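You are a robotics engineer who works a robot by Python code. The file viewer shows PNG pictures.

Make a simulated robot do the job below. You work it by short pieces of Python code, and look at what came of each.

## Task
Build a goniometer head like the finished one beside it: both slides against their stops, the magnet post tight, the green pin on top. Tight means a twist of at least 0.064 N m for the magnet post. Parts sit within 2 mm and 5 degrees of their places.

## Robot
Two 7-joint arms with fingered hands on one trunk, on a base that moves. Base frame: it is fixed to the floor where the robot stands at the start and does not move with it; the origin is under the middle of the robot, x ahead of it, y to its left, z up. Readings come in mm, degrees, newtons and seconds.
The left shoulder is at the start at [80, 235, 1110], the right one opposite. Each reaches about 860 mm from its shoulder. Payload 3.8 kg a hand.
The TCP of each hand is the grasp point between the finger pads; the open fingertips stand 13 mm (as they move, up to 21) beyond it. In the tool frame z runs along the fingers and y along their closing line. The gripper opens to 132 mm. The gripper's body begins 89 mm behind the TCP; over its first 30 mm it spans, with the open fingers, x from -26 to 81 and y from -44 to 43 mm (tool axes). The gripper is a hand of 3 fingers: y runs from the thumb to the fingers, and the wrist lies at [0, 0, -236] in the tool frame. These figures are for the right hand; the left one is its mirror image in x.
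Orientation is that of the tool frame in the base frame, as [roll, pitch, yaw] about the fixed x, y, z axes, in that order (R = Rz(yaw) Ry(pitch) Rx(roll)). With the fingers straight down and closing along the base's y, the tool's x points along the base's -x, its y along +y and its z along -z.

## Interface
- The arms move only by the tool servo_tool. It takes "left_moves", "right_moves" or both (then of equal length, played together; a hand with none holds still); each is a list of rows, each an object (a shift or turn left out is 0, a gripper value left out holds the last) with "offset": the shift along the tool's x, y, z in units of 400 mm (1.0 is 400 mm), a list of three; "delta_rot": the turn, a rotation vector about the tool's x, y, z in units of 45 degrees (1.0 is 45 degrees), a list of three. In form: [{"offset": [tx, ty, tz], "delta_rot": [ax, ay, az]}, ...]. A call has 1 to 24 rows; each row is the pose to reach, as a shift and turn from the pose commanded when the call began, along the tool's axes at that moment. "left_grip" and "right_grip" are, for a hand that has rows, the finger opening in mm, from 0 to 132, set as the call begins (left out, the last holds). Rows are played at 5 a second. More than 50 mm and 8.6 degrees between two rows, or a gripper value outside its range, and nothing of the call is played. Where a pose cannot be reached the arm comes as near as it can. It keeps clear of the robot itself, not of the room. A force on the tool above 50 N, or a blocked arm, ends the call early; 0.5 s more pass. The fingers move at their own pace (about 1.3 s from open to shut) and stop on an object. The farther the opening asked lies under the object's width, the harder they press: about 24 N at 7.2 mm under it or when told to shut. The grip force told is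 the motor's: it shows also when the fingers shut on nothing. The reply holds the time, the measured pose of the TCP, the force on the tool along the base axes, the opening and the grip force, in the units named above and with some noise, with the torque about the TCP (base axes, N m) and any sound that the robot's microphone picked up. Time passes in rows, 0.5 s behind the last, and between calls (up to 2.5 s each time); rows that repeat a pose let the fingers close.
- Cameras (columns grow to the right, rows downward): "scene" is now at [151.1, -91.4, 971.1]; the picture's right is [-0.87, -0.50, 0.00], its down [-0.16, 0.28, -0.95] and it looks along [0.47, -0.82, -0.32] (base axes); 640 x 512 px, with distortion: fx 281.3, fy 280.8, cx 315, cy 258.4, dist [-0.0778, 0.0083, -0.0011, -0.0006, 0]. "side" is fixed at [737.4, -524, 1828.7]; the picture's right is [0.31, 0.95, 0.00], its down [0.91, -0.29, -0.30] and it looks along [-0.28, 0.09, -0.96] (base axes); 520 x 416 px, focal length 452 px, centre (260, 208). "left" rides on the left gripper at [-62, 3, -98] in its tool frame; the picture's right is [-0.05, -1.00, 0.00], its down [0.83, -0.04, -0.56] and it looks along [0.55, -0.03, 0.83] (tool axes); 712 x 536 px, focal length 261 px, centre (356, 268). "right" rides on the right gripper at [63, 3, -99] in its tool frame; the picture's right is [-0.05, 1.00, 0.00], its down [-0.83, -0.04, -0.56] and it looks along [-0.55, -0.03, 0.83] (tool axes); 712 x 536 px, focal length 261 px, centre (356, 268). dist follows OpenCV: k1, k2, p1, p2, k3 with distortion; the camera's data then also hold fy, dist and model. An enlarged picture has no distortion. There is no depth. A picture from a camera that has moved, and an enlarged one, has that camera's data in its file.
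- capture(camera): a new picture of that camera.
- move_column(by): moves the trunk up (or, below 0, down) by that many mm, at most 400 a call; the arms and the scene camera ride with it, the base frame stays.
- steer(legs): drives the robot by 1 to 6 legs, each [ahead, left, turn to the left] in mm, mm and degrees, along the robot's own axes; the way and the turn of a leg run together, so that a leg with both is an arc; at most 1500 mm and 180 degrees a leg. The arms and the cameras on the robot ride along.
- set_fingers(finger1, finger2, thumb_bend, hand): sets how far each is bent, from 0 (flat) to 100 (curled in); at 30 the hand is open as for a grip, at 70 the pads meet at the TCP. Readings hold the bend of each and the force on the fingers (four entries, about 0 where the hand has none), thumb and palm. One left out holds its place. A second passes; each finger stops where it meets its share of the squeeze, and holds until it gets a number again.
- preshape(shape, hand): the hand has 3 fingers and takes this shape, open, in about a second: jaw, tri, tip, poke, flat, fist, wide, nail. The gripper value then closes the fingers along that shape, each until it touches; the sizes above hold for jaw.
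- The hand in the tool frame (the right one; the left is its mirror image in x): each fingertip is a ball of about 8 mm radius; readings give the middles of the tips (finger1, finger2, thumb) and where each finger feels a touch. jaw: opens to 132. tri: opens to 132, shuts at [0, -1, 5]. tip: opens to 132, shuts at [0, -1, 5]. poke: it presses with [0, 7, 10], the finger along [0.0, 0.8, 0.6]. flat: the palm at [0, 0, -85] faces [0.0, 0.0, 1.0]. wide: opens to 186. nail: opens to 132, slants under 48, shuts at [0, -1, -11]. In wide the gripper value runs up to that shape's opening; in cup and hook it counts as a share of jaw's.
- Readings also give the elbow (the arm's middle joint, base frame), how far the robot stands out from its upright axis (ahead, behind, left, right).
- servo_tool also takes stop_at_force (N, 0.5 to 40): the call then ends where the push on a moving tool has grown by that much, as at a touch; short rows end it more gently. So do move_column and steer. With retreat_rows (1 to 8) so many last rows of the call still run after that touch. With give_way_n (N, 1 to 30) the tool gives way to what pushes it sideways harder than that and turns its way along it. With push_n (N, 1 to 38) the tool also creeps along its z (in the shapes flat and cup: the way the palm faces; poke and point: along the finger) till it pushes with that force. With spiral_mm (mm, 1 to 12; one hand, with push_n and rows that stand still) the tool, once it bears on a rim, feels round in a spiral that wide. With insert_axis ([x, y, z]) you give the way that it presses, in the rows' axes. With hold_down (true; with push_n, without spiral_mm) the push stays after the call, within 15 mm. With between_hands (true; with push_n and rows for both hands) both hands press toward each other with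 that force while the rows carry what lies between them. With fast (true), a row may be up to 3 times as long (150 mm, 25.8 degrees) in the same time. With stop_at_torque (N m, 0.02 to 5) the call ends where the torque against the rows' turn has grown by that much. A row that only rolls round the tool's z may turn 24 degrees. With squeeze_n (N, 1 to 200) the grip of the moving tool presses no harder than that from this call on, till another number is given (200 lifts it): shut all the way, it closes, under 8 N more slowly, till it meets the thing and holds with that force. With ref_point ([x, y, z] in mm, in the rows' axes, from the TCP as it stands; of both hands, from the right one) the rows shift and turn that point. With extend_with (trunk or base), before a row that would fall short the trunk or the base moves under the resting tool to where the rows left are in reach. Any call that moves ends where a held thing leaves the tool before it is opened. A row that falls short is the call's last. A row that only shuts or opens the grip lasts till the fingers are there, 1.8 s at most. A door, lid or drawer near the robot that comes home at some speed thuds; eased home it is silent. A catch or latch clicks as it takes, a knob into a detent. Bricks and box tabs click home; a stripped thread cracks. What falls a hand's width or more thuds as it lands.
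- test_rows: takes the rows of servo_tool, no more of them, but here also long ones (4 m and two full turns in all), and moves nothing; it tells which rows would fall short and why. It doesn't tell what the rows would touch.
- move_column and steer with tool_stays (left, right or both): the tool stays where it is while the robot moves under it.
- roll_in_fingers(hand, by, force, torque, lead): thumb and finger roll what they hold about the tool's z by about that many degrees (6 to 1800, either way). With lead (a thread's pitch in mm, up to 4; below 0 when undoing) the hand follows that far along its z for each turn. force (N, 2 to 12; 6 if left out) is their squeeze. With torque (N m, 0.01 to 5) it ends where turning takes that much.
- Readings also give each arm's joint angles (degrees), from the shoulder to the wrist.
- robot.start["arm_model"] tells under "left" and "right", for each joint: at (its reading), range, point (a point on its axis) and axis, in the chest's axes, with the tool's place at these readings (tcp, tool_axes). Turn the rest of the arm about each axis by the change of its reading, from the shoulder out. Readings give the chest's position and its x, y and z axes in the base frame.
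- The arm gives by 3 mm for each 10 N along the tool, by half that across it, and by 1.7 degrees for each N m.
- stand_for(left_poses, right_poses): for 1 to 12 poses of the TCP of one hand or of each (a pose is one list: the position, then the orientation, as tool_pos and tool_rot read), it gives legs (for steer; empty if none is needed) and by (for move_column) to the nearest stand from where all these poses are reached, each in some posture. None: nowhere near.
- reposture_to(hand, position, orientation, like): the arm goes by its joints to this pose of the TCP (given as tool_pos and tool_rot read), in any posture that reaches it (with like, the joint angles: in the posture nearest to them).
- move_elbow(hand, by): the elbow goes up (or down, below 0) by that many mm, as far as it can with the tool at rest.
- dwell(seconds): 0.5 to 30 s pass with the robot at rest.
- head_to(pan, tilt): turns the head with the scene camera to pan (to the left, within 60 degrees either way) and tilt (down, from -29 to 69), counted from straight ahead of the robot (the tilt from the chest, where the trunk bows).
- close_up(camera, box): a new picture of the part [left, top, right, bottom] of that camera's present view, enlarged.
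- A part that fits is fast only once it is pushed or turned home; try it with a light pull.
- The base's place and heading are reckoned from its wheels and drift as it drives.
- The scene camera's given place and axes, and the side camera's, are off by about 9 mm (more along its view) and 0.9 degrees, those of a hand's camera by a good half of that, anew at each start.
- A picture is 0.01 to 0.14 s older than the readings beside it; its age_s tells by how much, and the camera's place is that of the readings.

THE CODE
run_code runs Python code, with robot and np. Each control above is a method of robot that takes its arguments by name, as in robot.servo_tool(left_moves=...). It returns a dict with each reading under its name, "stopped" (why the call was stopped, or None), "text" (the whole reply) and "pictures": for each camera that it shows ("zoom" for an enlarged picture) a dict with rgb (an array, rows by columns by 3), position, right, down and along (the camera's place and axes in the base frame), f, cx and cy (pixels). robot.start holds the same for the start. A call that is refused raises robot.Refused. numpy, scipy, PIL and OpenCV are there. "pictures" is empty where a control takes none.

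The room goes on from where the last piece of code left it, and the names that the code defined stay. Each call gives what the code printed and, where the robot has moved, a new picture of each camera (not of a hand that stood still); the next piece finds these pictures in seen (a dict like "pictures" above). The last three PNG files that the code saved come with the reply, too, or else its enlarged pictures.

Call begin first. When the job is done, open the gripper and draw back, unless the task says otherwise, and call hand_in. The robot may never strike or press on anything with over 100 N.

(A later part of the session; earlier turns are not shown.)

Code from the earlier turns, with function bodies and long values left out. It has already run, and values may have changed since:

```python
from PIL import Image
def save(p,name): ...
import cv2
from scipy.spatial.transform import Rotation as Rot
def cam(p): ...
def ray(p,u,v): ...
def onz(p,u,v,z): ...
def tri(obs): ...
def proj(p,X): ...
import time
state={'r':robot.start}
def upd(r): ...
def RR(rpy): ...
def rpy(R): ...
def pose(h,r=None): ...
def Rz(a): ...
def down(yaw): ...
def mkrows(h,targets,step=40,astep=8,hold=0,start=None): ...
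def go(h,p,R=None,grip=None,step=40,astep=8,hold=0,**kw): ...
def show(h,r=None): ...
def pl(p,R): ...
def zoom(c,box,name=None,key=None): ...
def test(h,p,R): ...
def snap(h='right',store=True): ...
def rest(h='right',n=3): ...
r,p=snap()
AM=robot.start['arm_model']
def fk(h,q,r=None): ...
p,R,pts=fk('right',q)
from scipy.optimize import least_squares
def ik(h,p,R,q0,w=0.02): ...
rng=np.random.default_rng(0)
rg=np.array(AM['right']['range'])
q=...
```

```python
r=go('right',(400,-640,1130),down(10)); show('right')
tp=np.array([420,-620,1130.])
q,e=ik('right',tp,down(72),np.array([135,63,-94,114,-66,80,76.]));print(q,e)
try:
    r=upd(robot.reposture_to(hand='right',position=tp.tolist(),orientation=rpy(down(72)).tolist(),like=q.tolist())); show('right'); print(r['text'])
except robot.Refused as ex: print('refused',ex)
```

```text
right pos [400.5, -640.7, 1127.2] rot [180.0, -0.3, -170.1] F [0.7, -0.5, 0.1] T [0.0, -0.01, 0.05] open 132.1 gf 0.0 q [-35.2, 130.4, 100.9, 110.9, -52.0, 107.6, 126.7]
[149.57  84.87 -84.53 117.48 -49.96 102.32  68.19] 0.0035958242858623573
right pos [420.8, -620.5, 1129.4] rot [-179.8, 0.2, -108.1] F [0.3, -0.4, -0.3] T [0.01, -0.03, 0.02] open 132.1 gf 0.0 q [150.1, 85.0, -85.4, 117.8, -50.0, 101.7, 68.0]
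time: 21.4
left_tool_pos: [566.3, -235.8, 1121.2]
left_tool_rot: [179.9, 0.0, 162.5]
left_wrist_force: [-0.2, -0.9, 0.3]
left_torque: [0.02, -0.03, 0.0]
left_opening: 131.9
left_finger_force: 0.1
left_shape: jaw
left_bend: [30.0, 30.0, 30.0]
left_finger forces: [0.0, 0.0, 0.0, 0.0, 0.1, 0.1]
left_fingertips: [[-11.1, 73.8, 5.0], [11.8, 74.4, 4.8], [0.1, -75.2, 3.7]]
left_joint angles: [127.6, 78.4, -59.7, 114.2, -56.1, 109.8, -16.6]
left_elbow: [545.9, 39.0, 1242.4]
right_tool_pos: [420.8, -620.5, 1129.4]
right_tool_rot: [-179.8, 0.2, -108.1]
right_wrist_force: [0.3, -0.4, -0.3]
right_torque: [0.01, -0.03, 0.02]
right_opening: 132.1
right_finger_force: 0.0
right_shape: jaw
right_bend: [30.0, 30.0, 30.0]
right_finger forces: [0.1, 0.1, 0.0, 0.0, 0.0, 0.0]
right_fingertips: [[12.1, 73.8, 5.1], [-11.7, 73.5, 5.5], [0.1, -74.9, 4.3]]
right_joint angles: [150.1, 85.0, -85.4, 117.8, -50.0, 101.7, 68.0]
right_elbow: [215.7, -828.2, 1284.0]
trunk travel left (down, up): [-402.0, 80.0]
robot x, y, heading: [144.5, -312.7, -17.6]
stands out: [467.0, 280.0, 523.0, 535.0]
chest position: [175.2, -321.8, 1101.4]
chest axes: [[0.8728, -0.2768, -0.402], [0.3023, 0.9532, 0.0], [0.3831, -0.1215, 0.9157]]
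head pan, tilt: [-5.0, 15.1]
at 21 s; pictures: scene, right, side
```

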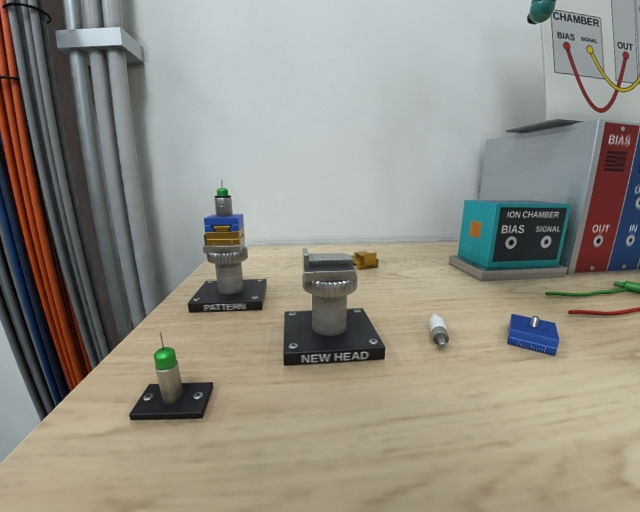

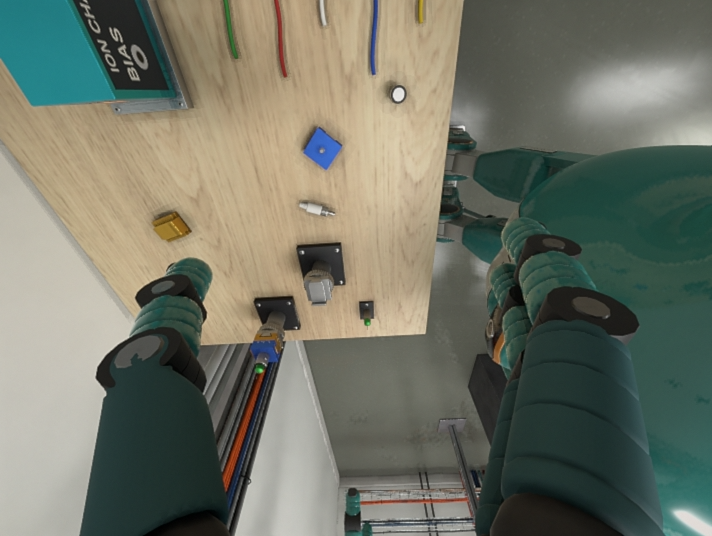

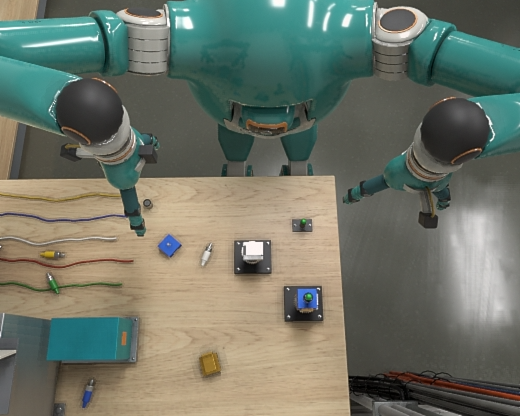

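```python
def Rx(a): return Rot.from_euler('x',a,degrees=True).as_matrix()
def Ry(a): return Rot.from_euler('y',a,degrees=True).as_matrix()
V=[]
def view(h='right'):
    r=upd(robot.dwell(seconds=0.5)); p=robot.capture(camera=h)['pictures'][h]
    p=dict(p); p['tool']=pose(h,r); p['hand']=h; p['chest']=r['chest position']; return p
poses=[((520,-570,1000),down(72)),((530,-540,1000),down(115)),((560,-530,1000),down(160)),((560,-540,1010),down(160)@Ry(20)),((540,-520,1010),down(195)),((540,-560,1020),down(120)@Rx(15)),
       ((520,-560,1020),down(72)@Ry(25)),((520,-560,1020),down(60)@Rx(-15)),((500,-540,1000),down(25)),((490,-520,1000),down(-5))]
for p,R in poses:
    r=go('right',p,R,hold=1); 
    V.append(view()); show('right')
    if r.get('stopped'): break
def mosaic(ims,name,cols=3,s=0.6):
    ims=[cv2.resize(i,None,fx=s,fy=s,interpolation=cv2.INTER_AREA) for i in ims]
    while len(ims)%cols: ims.append(np.zeros_like(ims[0]))
    Image.fromarray(np.vstack([np.hstack(ims[i:i+cols]) for i in range(0,len(ims),cols)])).save(name)
mosaic([v['rgb'] for v in V],'a.png',4,0.5)
```

```text
right pos [518.8, -570.1, 999.4] rot [179.8, -0.1, -108.0] F [0.3, 0.3, -0.5] T [0.01, 0.02, 0.01] open 132.1 gf 0.1 q [137.1, 67.6, -94.2, 113.7, -64.6, 82.3, 71.1]
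right pos [529.3, -539.4, 1000.8] rot [179.9, 0.1, -64.8] F [-0.4, 0.8, 0.0] T [0.0, -0.03, -0.01] open 132.1 gf 0.1 q [133.9, 62.4, -88.2, 110.8, -65.6, 84.8, 31.8]
right pos [560.7, -530.6, 999.6] rot [179.9, 0.0, -20.1] F [0.0, -0.3, -0.2] T [-0.01, 0.01, -0.03] open 132.1 gf 0.1 q [129.7, 57.5, -83.4, 103.7, -68.5, 88.4, -14.0]
right pos [559.2, -539.6, 1010.3] rot [-179.8, -19.8, -20.2] F [-0.5, -1.1, 0.9] T [0.02, 0.03, 0.0] open 132.1 gf 0.1 q [132.9, 62.8, -84.6, 121.1, -85.8, 82.7, -0.2]
right pos [540.9, -520.0, 1010.9] rot [179.9, -0.1, 15.1] F [0.7, -0.6, 0.0] T [-0.02, -0.03, 0.02] open 132.1 gf 0.1 q [128.8, 58.0, -80.3, 107.6, -68.2, 89.6, -45.1]
right pos [538.6, -560.1, 1019.4] rot [-164.9, -0.1, -59.7] F [0.0, -0.3, 0.0] T [0.0, -0.03, 0.02] open 132.1 gf 0.1 q [131.4, 74.6, -84.7, 119.6, -72.0, 74.3, 25.5]
right pos [521.9, -561.0, 1019.5] rot [-179.8, -25.3, -108.2] F [0.2, -0.7, -0.4] T [-0.02, 0.0, -0.01] open 132.1 gf 0.1 q [142.6, 48.4, -98.0, 103.4, -65.4, 101.2, 78.0]
right pos [519.7, -560.5, 1019.7] rot [164.8, 0.2, -120.3] F [0.5, -0.5, 0.1] T [0.03, -0.02, 0.02] open 132.1 gf 0.1 q [134.4, 63.7, -92.5, 99.7, -50.7, 90.3, 74.1]
right pos [498.6, -537.9, 1000.6] rot [-179.9, -0.2, -154.9] F [-0.3, 0.3, -0.3] T [-0.03, -0.03, 0.02] open 132.1 gf 0.0 q [143.7, 64.9, -99.6, 117.7, -61.5, 77.4, 122.5]
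right pos [490.8, -520.5, 1000.3] rot [-180.0, 0.1, 175.2] F [0.3, 0.5, 0.1] T [0.02, 0.01, 0.0] open 132.1 gf 0.0 q [148.5, 62.5, -103.9, 119.4, -59.1, 73.5, 154.2]
at 43 s; pictures: scene, right, side, a.png
```

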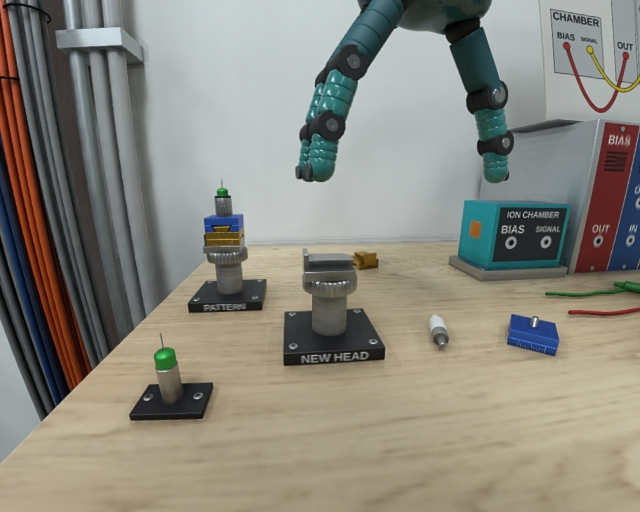

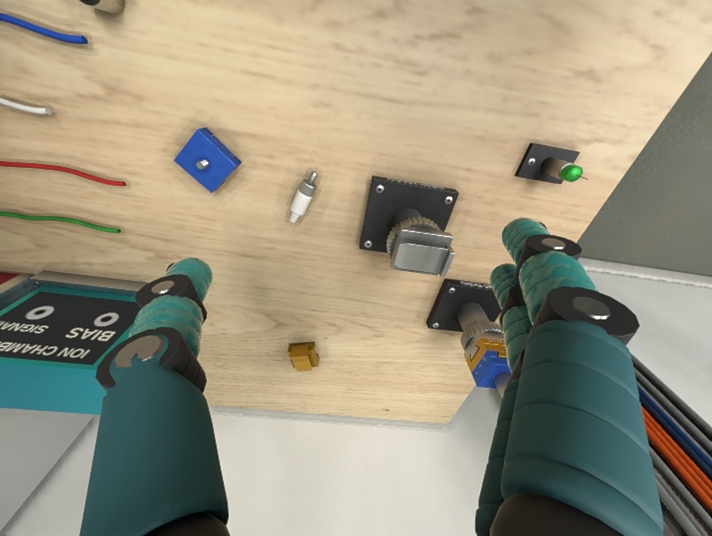

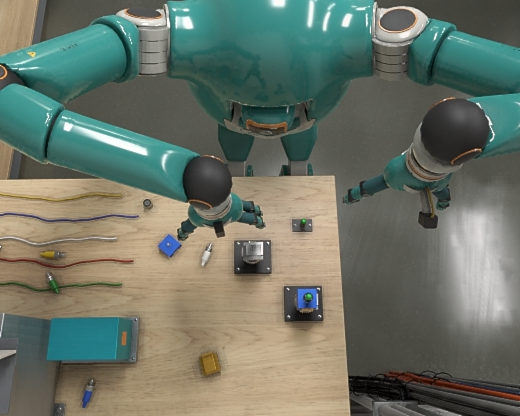

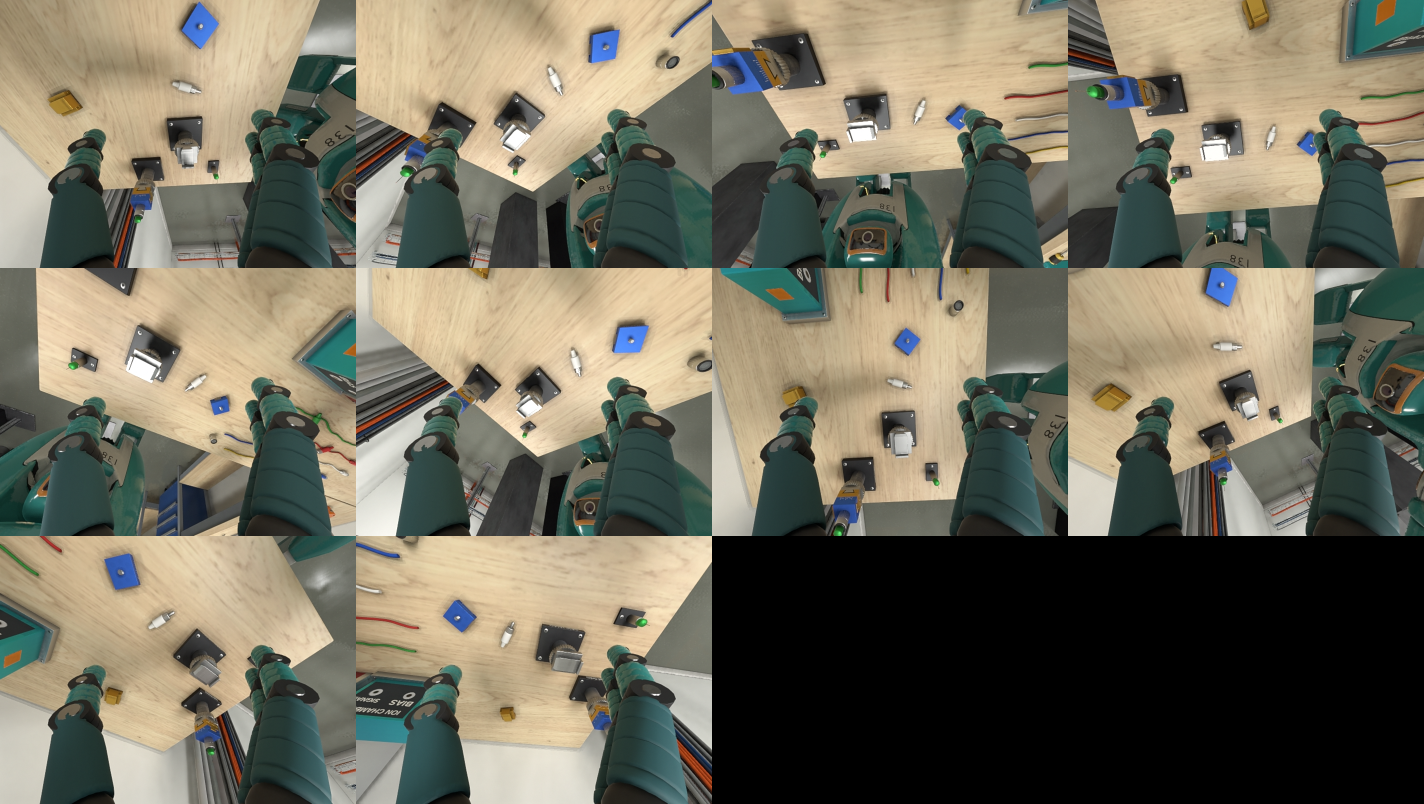

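```python
def camRT(p): return np.array([p['right'],p['down'],p['along']],float).T,np.array(p['position'],float)
# nominal mount from views
for v in V[:3]:
    Rc,tc=camRT(v);pt,Rt=v['tool'];print(Rt.T@(tc-pt),(Rt.T@Rc).T.ravel())
def orth(R):
    u,s,vt=np.linalg.svd(R);return u@vt
CAL={'right':np.zeros(6),'left':np.zeros(6)}
def corr(p,x):
    Rc,tc=camRT(p);Rc=orth(Rc);q=dict(p)
    t=tc+Rc@x[:3];R=Rc@Rot.from_rotvec(np.radians(x[3:6])).as_matrix()
    q['position']=t;q['right'],q['down'],q['along']=R.T;return q
def projN(p,X):
    Rc,tc=camRT(p);d=(np.asarray(X,float)-tc)@Rc
    x=d[...,0]/d[...,2];y=d[...,1]/d[...,2]
    if p.get('dist') is not None:
        k1,k2,p1,p2,k3=p['dist'];r2=x*x+y*y;s=1+k1*r2+k2*r2*r2+k3*r2**3
        x,y=x*s+2*p1*x*y+p2*(r2+2*x*x),y*s+p1*(r2+2*y*y)+2*p2*x*y
    return np.stack([p['cx']+p['f']*x,p['cy']+p.get('fy',p['f'])*y],-1),d[...,2]
X0,Y0,NX,NY=300,-800,520,560
def ortho(p,z):
    gx,gy=np.meshgrid(np.arange(NX)+X0,np.arange(NY)+Y0)
    uv,dep=projN(p,np.stack([gx,gy,np.full(gx.shape,z)],-1))
    uv[dep<20]=-1
    im=cv2.remap(p['rgb'],uv[...,0].astype('f4'),uv[...,1].astype('f4'),cv2.INTER_CUBIC)
    f=im.astype(float)
    m=(f[...,0]>120)&(f[...,0]>f[...,2]+15)&(f[...,2]>0.55*f[...,0])&(f[...,0]>f[...,1])&(dep<420)
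    m=cv2.erode(m.astype('u1'),np.ones((5,5)))
    g=f.mean(2);mm=m.astype(float)
    hp=(cv2.GaussianBlur(g,(0,0),1.0)-cv2.GaussianBlur(g*mm,(0,0),6)/(cv2.GaussianBlur(mm,(0,0),6)+1e-6))*mm
    return im,hp.astype('f4'),m
O=[ortho(v,845) for v in V]
mosaic([np.clip(128+o[1]*12,0,255).astype('u1') for o in O[:6]],'a.png',3,0.8)
```

```text
[ 61.24   4.16 -97.48] [-0.05  1.   -0.   -0.83 -0.04 -0.56 -0.55 -0.03  0.83]
[ 63.14   2.56 -98.91] [-0.05  1.   -0.   -0.83 -0.04 -0.56 -0.56 -0.03  0.83]
[ 61.95   2.42 -99.2 ] [-0.05  1.    0.   -0.83 -0.04 -0.56 -0.56 -0.03  0.83]
at 43 s; pictures: a.png
```

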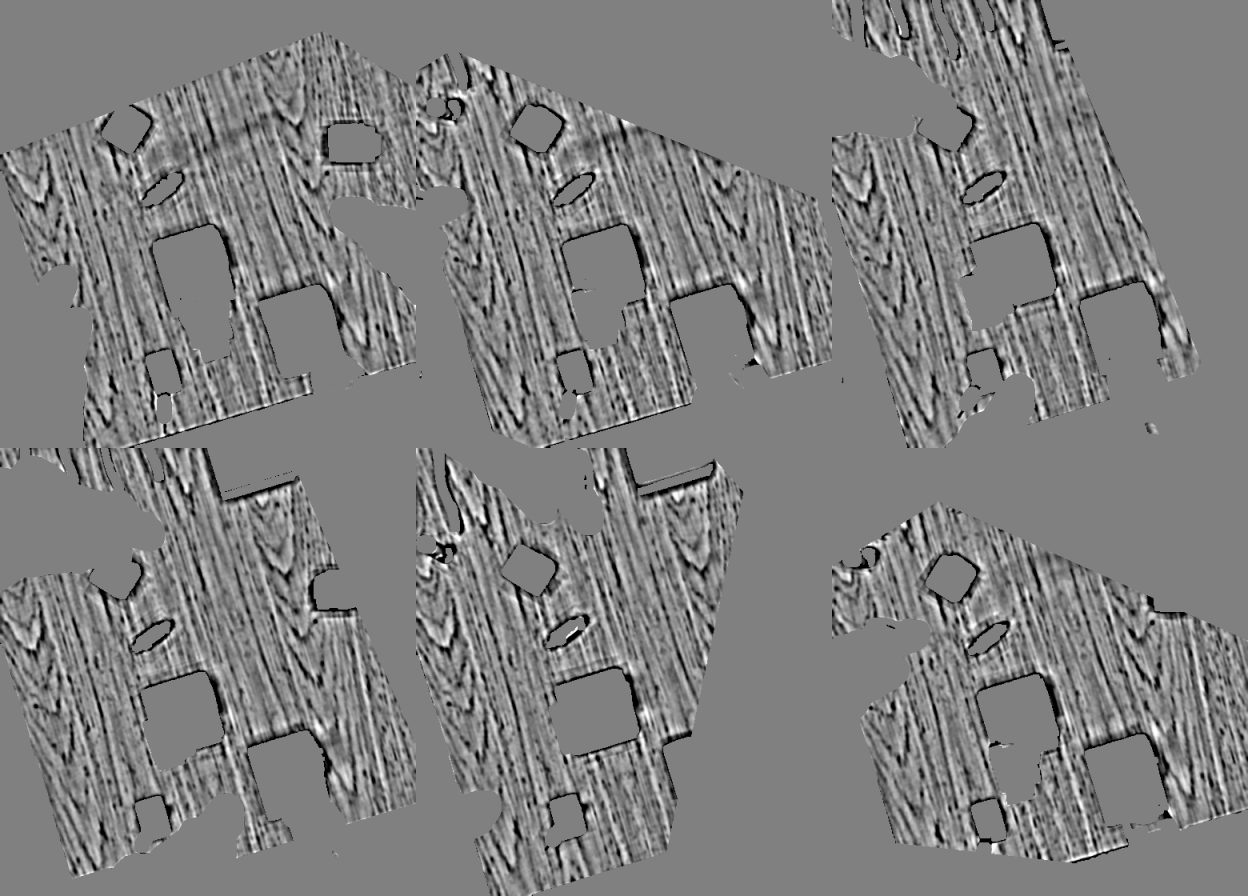

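```python
def matches(pa,pb,Oa,Ob,z,H=16,S=12,stepg=24):
    out=[]
    ma=cv2.erode(Oa[2],np.ones((2*H+5,2*H+5)));mb=cv2.erode(Ob[2],np.ones((2*H+5,2*H+5)))
    for y in range(H+S+1,NY-H-S-1,stepg):
        for x in range(H+S+1,NX-H-S-1,stepg):
            if not(ma[y,x] and mb[y,x]): continue
            c=cv2.matchTemplate(Ob[1][y-H-S:y+H+S+1,x-H-S:x+H+S+1],Oa[1][y-H:y+H+1,x-H:x+H+1],cv2.TM_CCOEFF_NORMED)
            j,i=np.unravel_index(c.argmax(),c.shape)
            if c[j,i]<0.75 or min(i,j)==0 or max(i,j)==2*S: continue
            w=c[j-1:j+2,i-1:i+2].astype(float)
            g=np.array([(w[1,2]-w[1,0])/2,(w[2,1]-w[0,1])/2]);Hh=np.array([[w[1,2]+w[1,0]-2*w[1,1],(w[2,2]+w[0,0]-w[0,2]-w[2,0])/4],[0,w[2,1]+w[0,1]-2*w[1,1]]]);Hh[1,0]=Hh[0,1]
            if np.linalg.det(Hh)<=1e-5: continue
            d=-np.linalg.solve(Hh,g)
            if np.abs(d).max()>1.2: continue
            A=np.array([x+X0,y+Y0,z]);B=A+np.r_[i-S+d[0],j-S+d[1],0]
            out.append(np.r_[projN(pa,A)[0],projN(pb,B)[0]])
    return np.array(out).reshape(-1,4)
def backN(p,uv,z):
    Rc,tc=camRT(p);d=np.c_[(uv[:,0]-p['cx'])/p['f'],(uv[:,1]-p['cy'])/p['f'],np.ones(len(uv))]@Rc.T
    return tc+d*((z-tc[2])/d[:,2])[:,None]
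def unpack(x,V):
    return [corr(corr(v,x[7+6*i:13+6*i]),x[:6]) for i,v in enumerate(V)]
def BA(V,x,S):
    C=unpack(x,V);z=x[6];O=[ortho(c,z) for c in C];M={}
    for a in range(len(V)):
        for b in range(a+1,len(V)):
            m=matches(C[a],C[b],O[a],O[b],z,S=S)
            if len(m)>3: M[a,b]=m
    def f(x):
        C=unpack(x,V);res=[]
        for (a,b),m in M.items(): res.append(((backN(C[a],m[:,:2],x[6])-backN(C[b],m[:,2:],x[6]))[:,:2]/0.5).ravel())
        res.append((x[7:].reshape(-1,6)/np.array([.5,.5,.5,.12,.12,.12])).ravel())
        res.append(x[:6]/np.array([5,5,5,.6,.6,.6]))
        return np.concatenate(res)
    s=least_squares(f,x,loss='soft_l1',max_nfev=30)
    n=sum(len(m) for m in M.values());print(n,'med res mm',np.median(np.abs(s.fun[:2*n]))*0.5,s.x[:7])
    return s
x=np.zeros(7+6*len(V));x[6]=845
t=time.time()
for S in (14,6,4):
    s=BA(V,x,S);x=s.x
print(x[7:].reshape(-1,6),time.time()-t)
print(np.sqrt(np.diag(np.linalg.inv(s.jac.T@s.jac)))[:7])
```

```text
3322 med res mm 0.028800594426854786 [  3.3   17.72  95.02   0.03   0.24   0.27 969.72]
numpy/_core/fromnumeric.py:3860: RuntimeWarning: Mean of empty slice.
  return _methods._mean(a, axis=axis, dtype=dtype,
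numpy/_core/_methods.py:144: RuntimeWarning: invalid value encountered in scalar divide
  ret = ret.dtype.type(ret / rcount)
0 med res mm nan [ -0.     0.    -0.    -0.    -0.    -0.   969.72]
0 med res mm nan [ -0.     0.    -0.    -0.    -0.    -0.   969.72]
[[ 0.  0.  0.  0. -0. -0.]
 [ 0. -0. -0. -0.  0. -0.]
 [ 0. -0.  0. -0.  0. -0.]
 [ 0.  0.  0.  0.  0.  0.]
 [-0. -0.  0. -0.  0. -0.]
 [ 0.  0. -0.  0.  0.  0.]
 [ 0.  0. -0.  0.  0. -0.]
 [ 0. -0.  0.  0. -0.  0.]
 [-0. -0.  0.  0. -0.  0.]
 [ 0. -0. -0.  0.  0.  0.]] 15.397982597351074
Traceback (most recent call last):
  File "code14", line 44, in <module>
    print(np.sqrt(np.diag(np.linalg.inv(s.jac.T@s.jac)))[:7])
                          ~~~~~~~~~~~~~^^^^^^^^^^^^^^^
numpy.linalg.LinAlgError: Singular matrix
at 43 s; pictures: none, as the robot has not moved
```

```python
def BA(V,x,S):
    C=unpack(x,V);z=x[6];O=[ortho(c,z) for c in C];M={}
    for a in range(len(V)):
        for b in range(a+1,len(V)):
            m=matches(C[a],C[b],O[a],O[b],z,S=S)
            if len(m)>3: M[a,b]=m
    def f(x):
        C=unpack(x,V);res=[]
        for (a,b),m in M.items():
            Xm=(backN(C[a],m[:,:2],x[6])+backN(C[b],m[:,2:],x[6]))/2
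            res.append(((projN(C[a],Xm)[0]-m[:,:2])/0.4).ravel());res.append(((projN(C[b],Xm)[0]-m[:,2:])/0.4).ravel())
        res.append((x[7:].reshape(-1,6)/np.array([.5,.5,.5,.12,.12,.12])).ravel())
        res.append(x[:6]/np.array([5,5,5,.6,.6,.6]))
        return np.concatenate(res)
    s=least_squares(f,x,loss='soft_l1',max_nfev=30)
    n=sum(len(m) for m in M.values());print(n,'med res px',np.median(np.abs(s.fun[:4*n]))*0.4,s.x[:7])
    return s
x=np.zeros(7+6*len(V));x[6]=845
t=time.time()
for S in (14,6,4):
    s=BA(V,x,S);x=s.x
print(x[7:].reshape(-1,6),time.time()-t)
print(np.sqrt(np.diag(np.linalg.inv(s.jac.T@s.jac)))[:7])
```

```text
3322 med res px 0.0479481072431156 [  1.75  -5.09   2.28  -0.01   0.23   0.33 850.65]
3723 med res px 0.039442101385475326 [  1.77  -5.04   2.29   0.01   0.22   0.34 850.82]
3687 med res px 0.03889300849863275 [  1.76  -5.     2.31   0.     0.22   0.33 850.87]
[[ 0.25 -0.02  0.03  0.05  0.17 -0.02]
 [-0.01  0.42  0.3  -0.11  0.05 -0.04]
 [ 0.29 -0.09  0.43 -0.13 -0.1  -0.06]
 [-0.01 -0.26 -0.5  -0.01 -0.07 -0.02]
 [ 0.05 -0.1   0.56 -0.01 -0.11 -0.04]
 [-0.59 -0.21  0.04 -0.08 -0.06  0.05]
 [ 0.65  0.92 -0.38  0.06  0.11  0.07]
 [-0.21 -0.46 -0.27 -0.    0.12  0.15]
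 [-1.01 -0.04  0.46  0.11  0.04  0.02]
 [ 0.15  0.24 -1.11  0.13 -0.07 -0.05]] 29.087352752685547
[0.4  0.79 2.13 0.05 0.12 0.19 2.59]
at 43 s; pictures: none, as the robot has not moved
```

```python
CAL['right']=x[:6].copy();ZT=float(x[6]);XBA=x.copy()
C=unpack(x,V);O=[ortho(c,ZT) for c in C]
W=[cv2.erode(o[2],np.ones((7,7))).astype('f4') for o in O]
MAP=(None,(sum(o[1]*w for o,w in zip(O,W))/(sum(W)+1e-6)).astype('f4'),(sum(W)>0.5).astype('u1'))
def mapmatch(c,S,H=14,stepg=14,thr=0.65):
    Ob=ortho(c,ZT);out=[]
    ma=cv2.erode(MAP[2],np.ones((2*H+1,2*H+1)));mb=cv2.erode(Ob[2],np.ones((2*H+5,2*H+5)))
    for y in range(H+S+1,NY-H-S-1,stepg):
        for xx in range(H+S+1,NX-H-S-1,stepg):
            if not(ma[y,xx] and mb[y,xx]): continue
            cc=cv2.matchTemplate(Ob[1][y-H-S:y+H+S+1,xx-H-S:xx+H+S+1],MAP[1][y-H:y+H+1,xx-H:xx+H+1],cv2.TM_CCOEFF_NORMED)
            j,i=np.unravel_index(cc.argmax(),cc.shape)
            if cc[j,i]<thr or min(i,j)==0 or max(i,j)==2*S: continue
            w=cc[j-1:j+2,i-1:i+2].astype(float)
            g=np.array([(w[1,2]-w[1,0])/2,(w[2,1]-w[0,1])/2]);Hh=np.array([[w[1,2]+w[1,0]-2*w[1,1],(w[2,2]+w[0,0]-w[0,2]-w[2,0])/4],[0,w[2,1]+w[0,1]-2*w[1,1]]]);Hh[1,0]=Hh[0,1]
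            if np.linalg.det(Hh)<=1e-5: continue
            d=-np.linalg.solve(Hh,g)
            if np.abs(d).max()>1.2: continue
            A=np.array([xx+X0,y+Y0,ZT]);B=A+np.r_[i-S+d[0],j-S+d[1],0]
            out.append(np.r_[A,projN(c,B)[0]])
    return np.array(out).reshape(-1,5)
def register(p,cal,sig=(0.6,0.15),Ss=(5,3),verbose=True,**kw):
    d=np.zeros(6)
    for S in Ss:
        m=mapmatch(corr(corr(p,d),cal),S,**kw)
        if len(m)<6: print('few matches',len(m)); break
        f=lambda d:np.r_[((projN(corr(corr(p,d),cal),m[:,:3])[0]-m[:,3:])/0.3).ravel(),d/np.repeat(sig,3)]
        s=least_squares(f,d,loss='soft_l1');d=s.x
        res=np.median(np.abs(s.fun[:-6]))*0.3
    if verbose and len(m)>=6: print('reg',len(m),round(res,3),d)
    c=corr(corr(p,d),cal);c['d']=d;c['nom']=cam(corr(p,d));return c
def rview(h='right',**kw):
    p=view(h);c=register(p,CAL[h],**kw);c['camera']=h;return c
def zoomc(c,X,half,name=None):
    # enlarged picture about world point X; half = half width in px
    uv=projN(c,X)[0];h,w=c['rgb'].shape[:2];hh=half*h/w
    u=np.clip(uv[0],half,w-half-1);v=np.clip(uv[1],hh,h-hh-1)
    p=zoom(c['camera'],[u-half,v-hh,u+half,v+hh])
    q=dict(p)
    for k in('position','right','down','along'): q[k]=c[k]
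    q.pop('dist',None)
    if name: save(q,name)
    return q
r=go('right',(515,-560,965),down(72),hold=1);show('right')
c1=rview();z1=zoomc(c1,(542,-483,925),60,'a.png');print(cam(z1))
ps=np.array([robot.dwell(seconds=0.5)['right_tool_pos'] for i in range(6)]);print(ps)
```

```text
right pos [515.3, -559.1, 964.7] rot [-179.9, 0.1, -108.1] F [0.4, 0.6, 0.6] T [0.0, -0.01, 0.01] open 132.1 gf 0.1 q [136.0, 66.1, -96.9, 116.7, -67.5, 77.6, 74.2]
reg 285 0.07 [-0.31  0.61 -0.12  0.01  0.08  0.05]
{'position': array([ 489.67, -619.15, 1060.34]), 'right': array([-0.93,  0.36,  0.01]), 'down': array([0.3 , 0.77, 0.55]), 'along': array([ 0.2 ,  0.52, -0.83]), 'f': 1537.2, 'cx': 356.0, 'cy': -100.1, 'age_s': 0.033}
[[ 515.5 -559.   964.8]
 [ 515.5 -559.   964.8]
 [ 515.5 -559.   964.8]
 [ 515.5 -559.   964.8]
 [ 515.5 -559.   964.8]
 [ 515.5 -559.   964.8]]
at 49 s; pictures: scene, right, side, a.png
```

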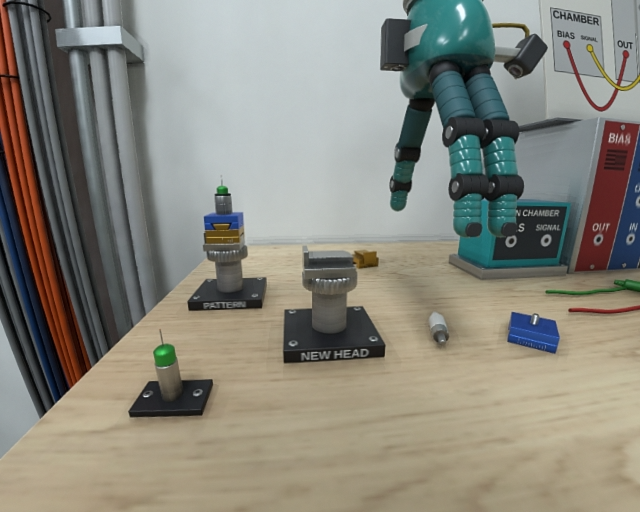

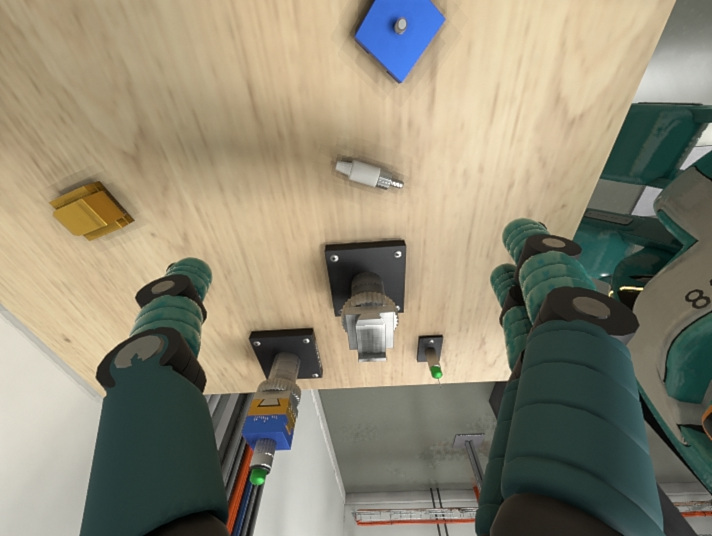

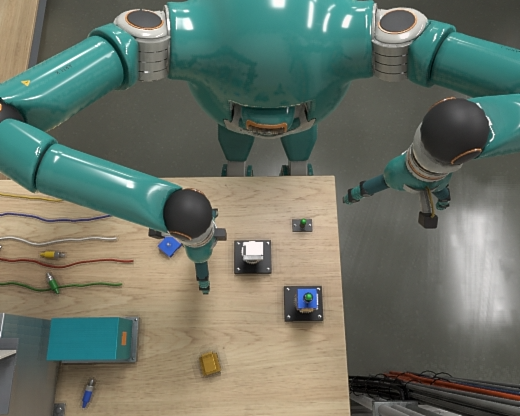

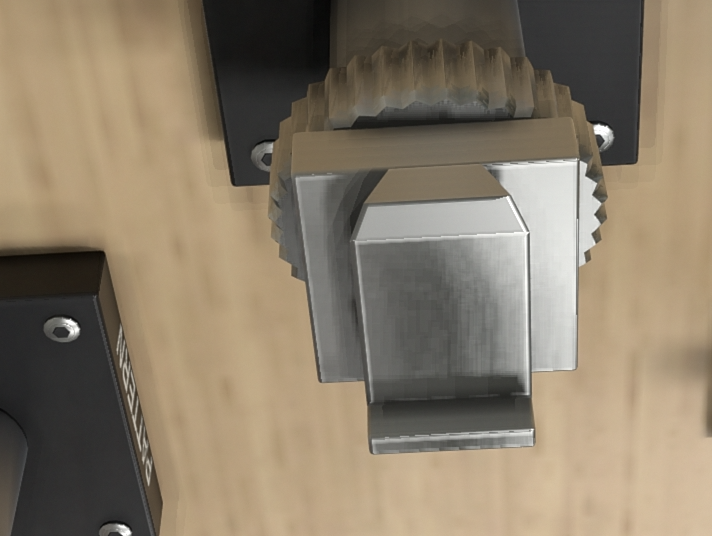

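```python
r=go('right',(505,-480,985),down(5),hold=1);show('right')
c2=rview();z2=zoomc(c2,(542,-483,925),60,'a.png')
r=go('right',(610,-600,985),down(5),hold=1)
r=go('right',(690,-628,915),down(5),hold=1);show('right')
c3=rview();z3=zoomc(c3,(732,-634,862),60,'b.png')
```

```text
right pos [504.3, -483.1, 986.3] rot [179.9, 0.0, -174.9] F [-0.1, -0.1, 0.5] T [0.01, 0.02, -0.02] open 132.1 gf 0.0 q [146.3, 54.9, -102.0, 115.9, -59.8, 71.5, 148.3]
reg 381 0.06 [-0.04  0.5  -0.73  0.16  0.08 -0.02]
right pos [690.0, -627.2, 914.5] rot [-179.8, 0.2, -174.7] F [-0.4, 0.1, 0.1] T [0.01, -0.01, 0.0] open 132.1 gf 0.1 q [127.2, 46.9, -105.0, 68.5, -64.0, 76.5, 109.2]
reg 164 0.117 [ 0.76 -1.46  0.08  0.02  0.11 -0.1 ]
at 55 s; pictures: scene, right, side, a.png, b.png
```

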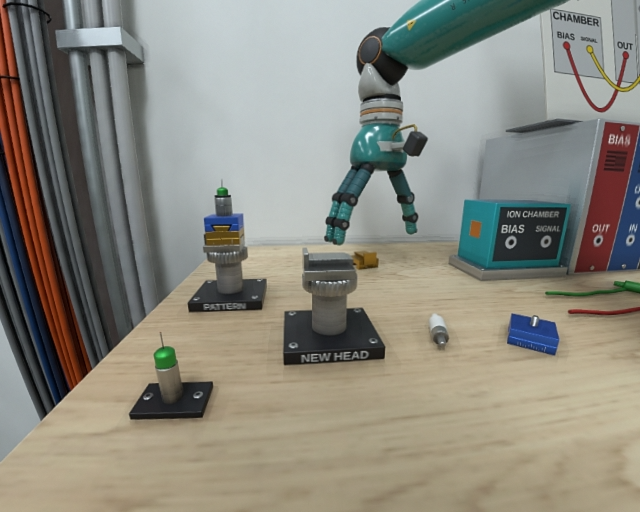

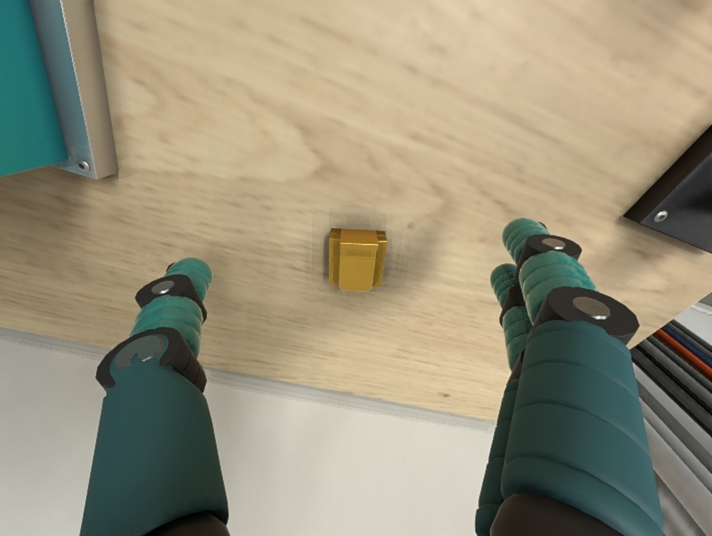

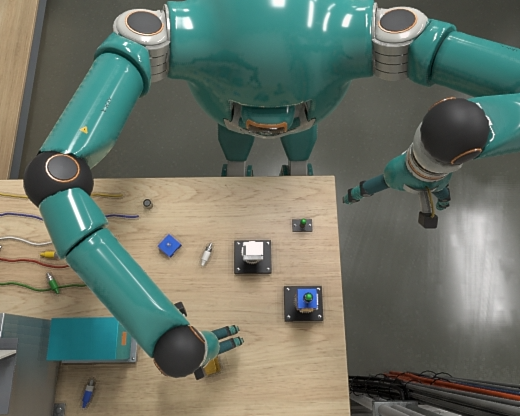

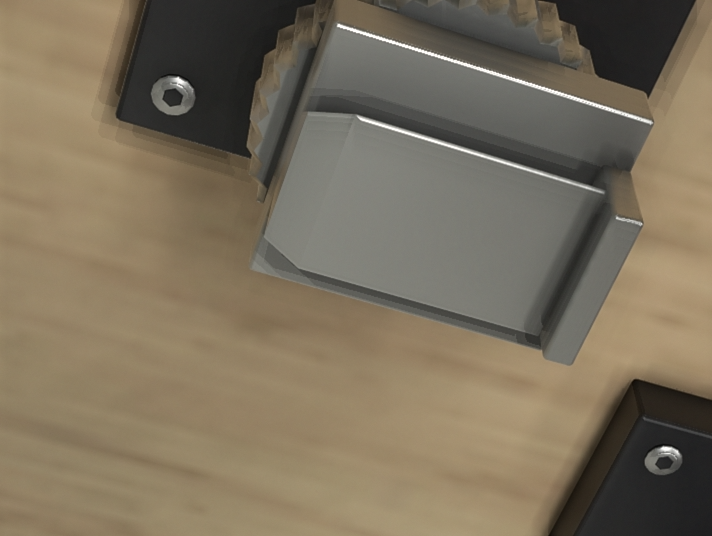

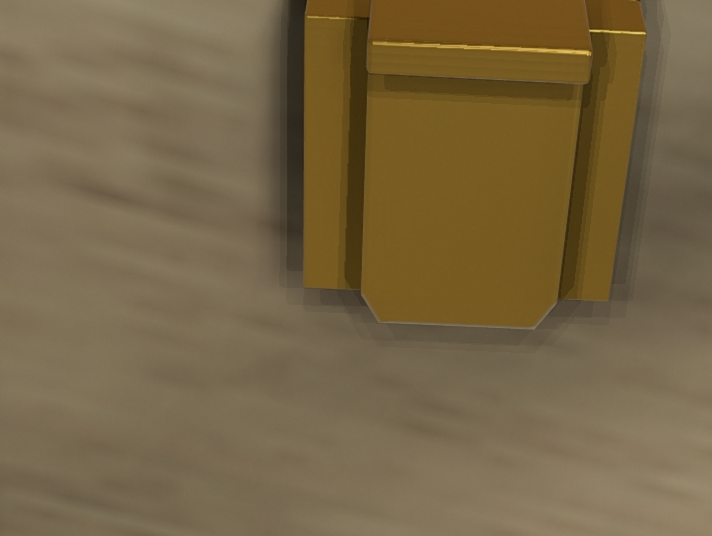

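```python
N={}
for n,a,b in [('plat open far',(293,176),(251,267)),('plat open near',(578,160),(337,25)),('plat stop near',(577,369),(652,123)),
 ('rail far',(354,240),(300,268)),('rail near',(529,232),(357,117)),('tip far',(366,205),(264,237)),('tip near',(511,197),(307,112)),
 ('stop ff',(370,439),(544,358)),('stop fn',(535,432),(616,217)),('stop bf',(370,453),(573,365)),('stop bn',(535,445),(642,224))]:
    X,e=tri([(z1,*a),(z2,*b)]);N[n]=X;print(n,X,e)
zp=np.mean([N[k][2] for k in N if k.startswith('plat')])
pc=[onz(z1,*a,zp) for a in [(293,176),(578,160),(577,369),(318,381)]];print(np.array(pc),np.mean(pc,0))
for i in range(4):
    d=pc[(i+1)%4]-pc[i];print(np.linalg.norm(d),np.degrees(np.arctan2(d[1],d[0])))
z3=zoomc(c3,(732,-634,872),62,'a.png')
z3=zoomc(c3,(715,-630,868),62,'a.png')
r=go('right',(715,-660,925),down(95),hold=1);show('right')
c4=rview();z4=zoomc(c4,(722,-630,865),62,'b.png')
```

```text
plat open far [ 544.9  -496.48  920.68] [0.11, 0.11]
plat open near [ 511.36 -486.19  920.97] [0.32, 0.32]
plat stop near [ 522.61 -449.06  921.1 ] [0.3, 0.3]
rail far [ 539.58 -490.07  927.97] [0.48, 0.48]
rail near [ 519.24 -483.65  927.97] [0.34, 0.34]
tip far [ 536.21 -494.32  927.02] [0.25, 0.25]
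tip near [ 519.49 -489.24  927.03] [0.16, 0.16]
stop ff [ 548.66 -460.49  933.03] [0.14, 0.14]
stop fn [ 528.3  -454.14  933.27] [0.23, 0.23]
stop bf [ 550.1  -456.79  932.28] [0.2, 0.2]
stop bn [ 529.28 -451.03  932.89] [0.3, 0.3]
[[ 544.69 -496.77  920.92]
 [ 511.07 -486.34  920.92]
 [ 522.37 -449.09  920.92]
 [ 556.28 -459.89  920.92]] [ 533.6  -473.02  920.92]
35.19903447782858 162.77923469367025
38.93336460240762 73.13083312367289
35.590582527152584 -17.67573419928435
38.65031715599262 -107.4453678347199
right pos [714.0, -660.7, 924.7] rot [179.8, 0.1, -84.8] F [0.4, 0.6, -0.1] T [0.04, -0.01, 0.02] open 132.1 gf 0.1 q [122.4, 44.7, -96.3, 55.5, -68.9, 84.4, 11.6]
reg 320 0.098 [ 0.88  1.07  1.33 -0.14  0.05  0.02]
at 58 s; pictures: scene, right, side, a.png, b.png
```

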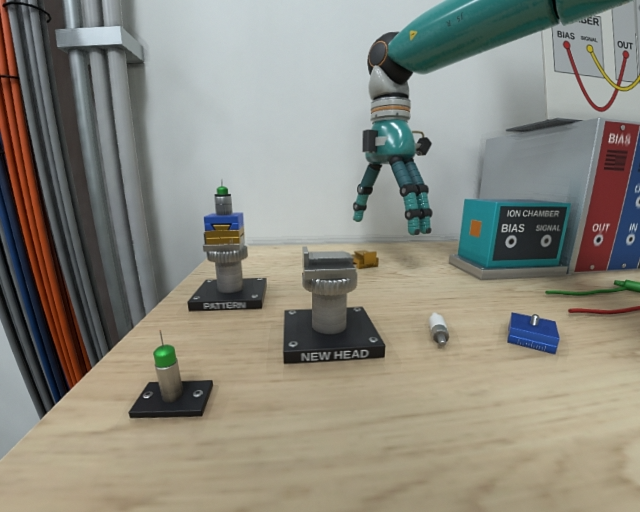

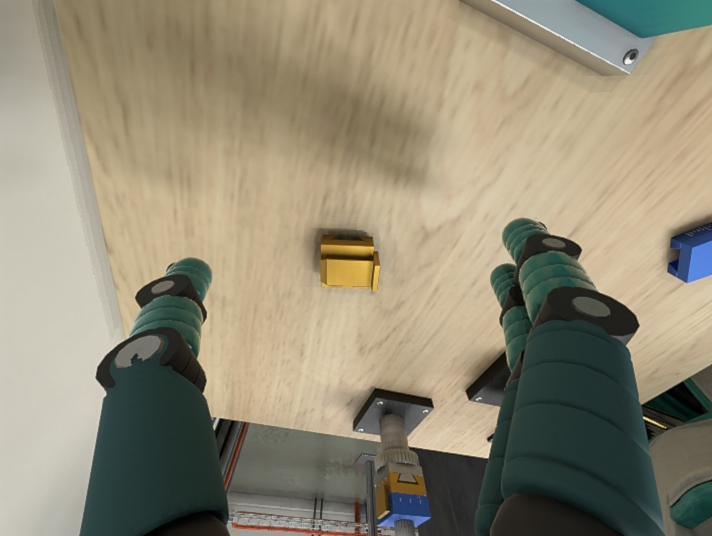

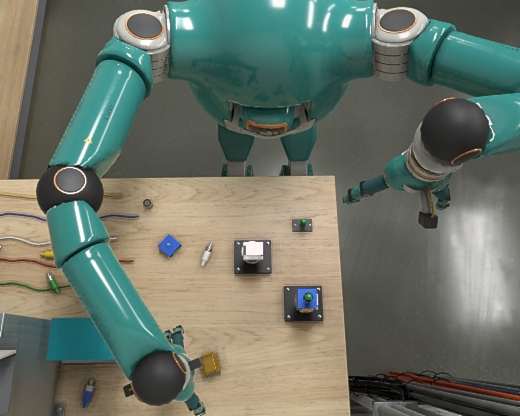

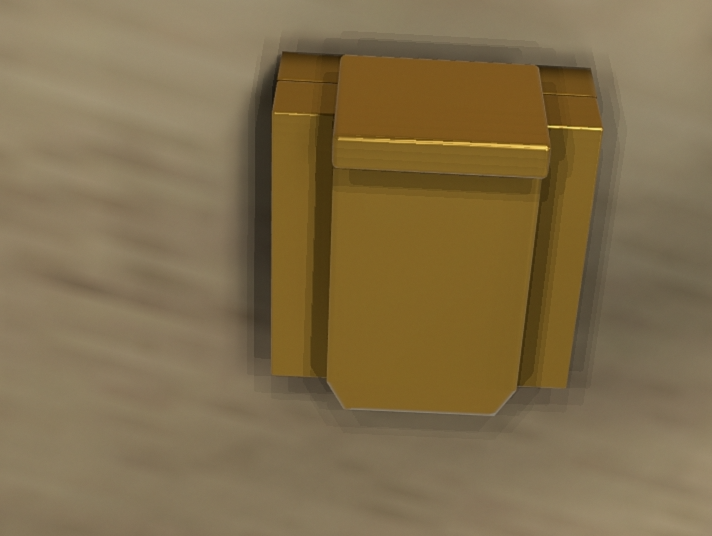

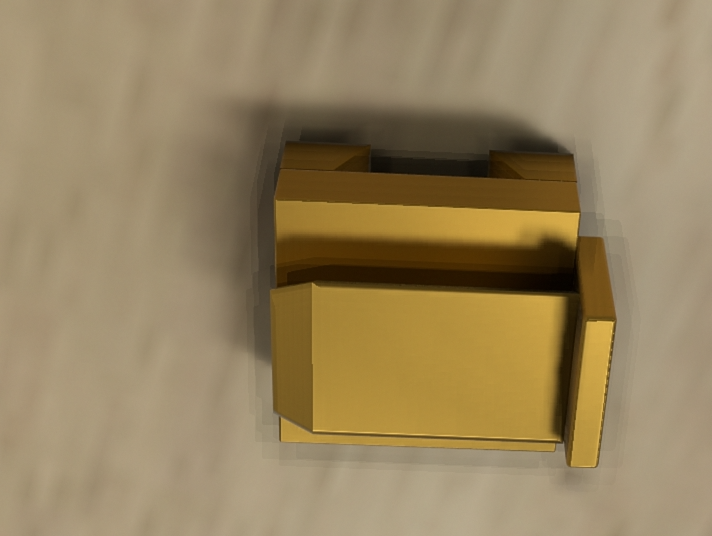

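```python
G={}
for n,a,b in [('top n-',(273,113),(579,212)),('top n+',(602,128),(555,451)),('top f-',(271,375),(275,200)),('top f+',(567,387),(280,441)),
 ('bot n-',(283,52),(573,155)),('stop b-',(337,138),(615,321)),('stop b+',(549,148),(598,467)),('stop f-',(333,167),(586,319)),('stop f+',(547,178),(569,465)),
 ('rail-',(327,379),(313,283)),('rail+',(517,388),(313,432)),('tip-',(344,408),(271,290)),('tip+',(494,415),(274,412))]:
    X,e=tri([(z3,*a),(z4,*b)]);G[n]=X;print(n,X,e)
pc_g=np.array([G[k] for k in ['top n-','top f-','top f+','top n+']]);print(pc_g.mean(0))
for i in range(4):
    d=pc_g[(i+1)%4]-pc_g[i];print(np.linalg.norm(d),np.degrees(np.arctan2(d[1],d[0])))
def onplane(p,u,v,P0,n):
    o,d=ray(p,u,v);return o+d*((np.array(P0)-o)@n)/(d@n)
ex=pc_g[1]-pc_g[0];ex/=np.linalg.norm(ex);ny=np.cross([0,0,1],ex)
for uv in [(286,142),(371,146),(490,151),(573,155),(281,168),(335,171),(530,180),(577,182)]:
    X=onplane(z4,*uv,pc_g[0],ny);print(uv,(X-pc_g[0])@ex,X[2])
NC=np.mean(pc,0);uu=np.array([np.cos(np.radians(72.6)),np.sin(np.radians(72.6)),0]);vv=np.array([uu[1],-uu[0],0])
for k in N: print(k,(N[k]-NC)@uu,(N[k]-NC)@vv,N[k][2]-NC[2])
for uv in [(389,168),(484,166)]:
    X=onz(z1,*uv,NC[2]);print((X-NC)@uu,(X-NC)@vv)
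```

```text
top n- [ 696.38 -639.06  866.3 ] [0.18, 0.18]
top n+ [ 696.99 -603.77  866.29] [0.16, 0.16]
top f- [ 731.48 -639.91  866.55] [0.1, 0.1]
top f+ [ 732.45 -604.32  866.01] [0.18, 0.18]
bot n- [ 696.14 -639.06  851.76] [0.16, 0.16]
stop b- [ 692.65 -631.77  878.2 ] [0.23, 0.23]
stop b+ [ 692.97 -610.79  878.28] [0.27, 0.27]
stop f- [ 695.91 -632.11  878.35] [0.17, 0.17]
stop f+ [ 696.48 -610.72  878.01] [0.34, 0.34]
rail- [ 726.78 -632.89  873.13] [0.08, 0.08]
rail+ [ 727.48 -611.12  872.83] [0.19, 0.19]
tip- [ 731.81 -631.01  871.96] [0.17, 0.17]
tip+ [ 732.23 -613.43  871.99] [0.19, 0.19]
[ 714.33 -621.77  866.29]
35.10905052435361 -1.3913213187302378
35.614470922481004 88.43725525429366
35.46620203612018 179.12677440986315
35.29042116667106 -90.98698825843093
(286, 142) 35.09630870885395 851.543342293473
(371, 146) 24.615636533335817 851.5675090536599
(490, 151) 9.86211478604976 851.4374478618953
(573, 155) -0.48421921979377824 851.4867648952587
(281, 168) 35.08683086449135 858.4540924845676
(335, 171) 28.63341454578841 858.5953832161938
(530, 180) 5.222055436938514 858.6380589483564
(577, 182) -0.4592070609468557 858.6049261780431
plat open far -19.008549992039928 17.794144226595694 -0.23570991895064708
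plat open near -19.213121061514133 -17.28626318052168 0.05251275177397474
plat stop near 19.576852682192932 -17.658554549576472 0.1831971671768997
rail far -14.484058138152037 10.80026383512801 7.049872222785552
rail near -14.434997117395914 -10.5305404653857 7.05157255072038
tip far -19.547197836962475 8.853251265293043 6.101085596805888
tip near -19.694832230918987 -8.62075456520947 6.110543609141473
stop ff 16.457662172486998 10.616967203166178 12.115882976323064
stop fn 16.43438659908653 -10.713013469137453 12.358462043353825
stop bf 20.418544104911497 10.888353852637927 11.361521929600485
stop bn 19.692322604062653 -10.698609634433186 11.97590023887119
-19.815683244727172 5.751952355917322
-19.293184974915278 -5.953578712067716
at 58 s; pictures: none, as the robot has not moved
```

```python
X=onplane(z4,603,238,G['stop b-'],ny);print('stop plate bottom',X)
r=go('right',(650,-610,930),down(130),grip=42,hold=4);show('right');print(r['right_fingertips'])
r=go('right',(650,-610,880),down(130),hold=1);show('right')
r=go('right',(650,-610,858),down(130),step=1.5,stop_at_force=2);print(r['text'])
```

```text
stop plate bottom [ 692.32 -631.76  859.29]
right pos [648.5, -609.1, 930.4] rot [179.8, -0.2, -49.8] F [0.0, 0.7, -0.7] T [0.0, -0.01, 0.01] open 40.7 gf 0.1 q [123.4, 53.2, -93.7, 82.2, -72.2, 81.6, -5.2]
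[[11.7, 28.2, 5.4], [-12.3, 28.7, 5.0], [-0.2, -29.7, 4.5]]
right pos [649.2, -610.9, 878.3] rot [-180.0, 0.2, -49.9] F [0.2, -0.4, -0.6] T [-0.01, -0.01, -0.01] open 40.9 gf 0.0 q [118.6, 52.0, -94.7, 82.4, -75.3, 76.7, -4.7]
STOPPED: stopped in row 12 (right hand): the force on the tool changed by as much as was asked; the commanded pose now lies on the row's line, as far along as the tool got
time: 63.8
left_tool_pos: [566.3, -235.8, 1120.9]
left_tool_rot: [179.9, 0.0, 162.5]
left_wrist_force: [0.1, 0.5, -0.1]
left_torque: [-0.01, 0.0, 0.03]
left_opening: 131.9
left_finger_force: 0.0
left_shape: jaw
left_bend: [30.0, 30.0, 30.0]
left_finger forces: [0.0, 0.1, 0.1, 0.1, 0.0, 0.0]
left_fingertips: [[-11.1, 73.8, 5.0], [11.8, 74.4, 4.8], [0.1, -75.2, 3.7]]
left_joint angles: [127.7, 78.6, -60.7, 114.4, -56.2, 109.1, -17.0]
left_elbow: [542.5, 38.0, 1245.7]
right_tool_pos: [651.8, -609.4, 864.4]
right_tool_rot: [-180.0, 0.2, -49.9]
right_wrist_force: [0.2, 0.3, 0.2]
right_torque: [0.0, -0.01, -0.03]
right_opening: 41.0
right_finger_force: 0.0
right_shape: jaw
right_bend: [57.0, 57.0, 57.0]
right_finger forces: [0.4, 0.1, 0.0, 0.0, 0.1, 0.0]
right_fingertips: [[11.6, 28.6, 5.0], [-11.9, 29.1, 4.3], [-0.2, -29.7, 4.5]]
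right_joint angles: [117.3, 51.2, -94.9, 82.1, -76.1, 75.5, -4.5]
right_elbow: [399.6, -756.5, 1168.4]
right joints allow a turn about the tool's z of: [180.0, -170.0]
trunk travel left (down, up): [-403.0, 79.0]
robot x, y, heading: [144.5, -312.8, -17.6]
stands out: [652.0, 280.0, 523.0, 422.0]
chest position: [174.9, -322.1, 1104.6]
chest axes: [[0.8747, -0.2774, -0.3975], [0.3024, 0.9532, 0.0], [0.3789, -0.1202, 0.9176]]
head pan, tilt: [-5.0, 15.1]
stopped in row 12 (right hand): the force on the tool changed by as much as was asked; the commanded pose now lies on the row's line, as far along as the tool got
at 64 s; pictures: scene, right, side
```

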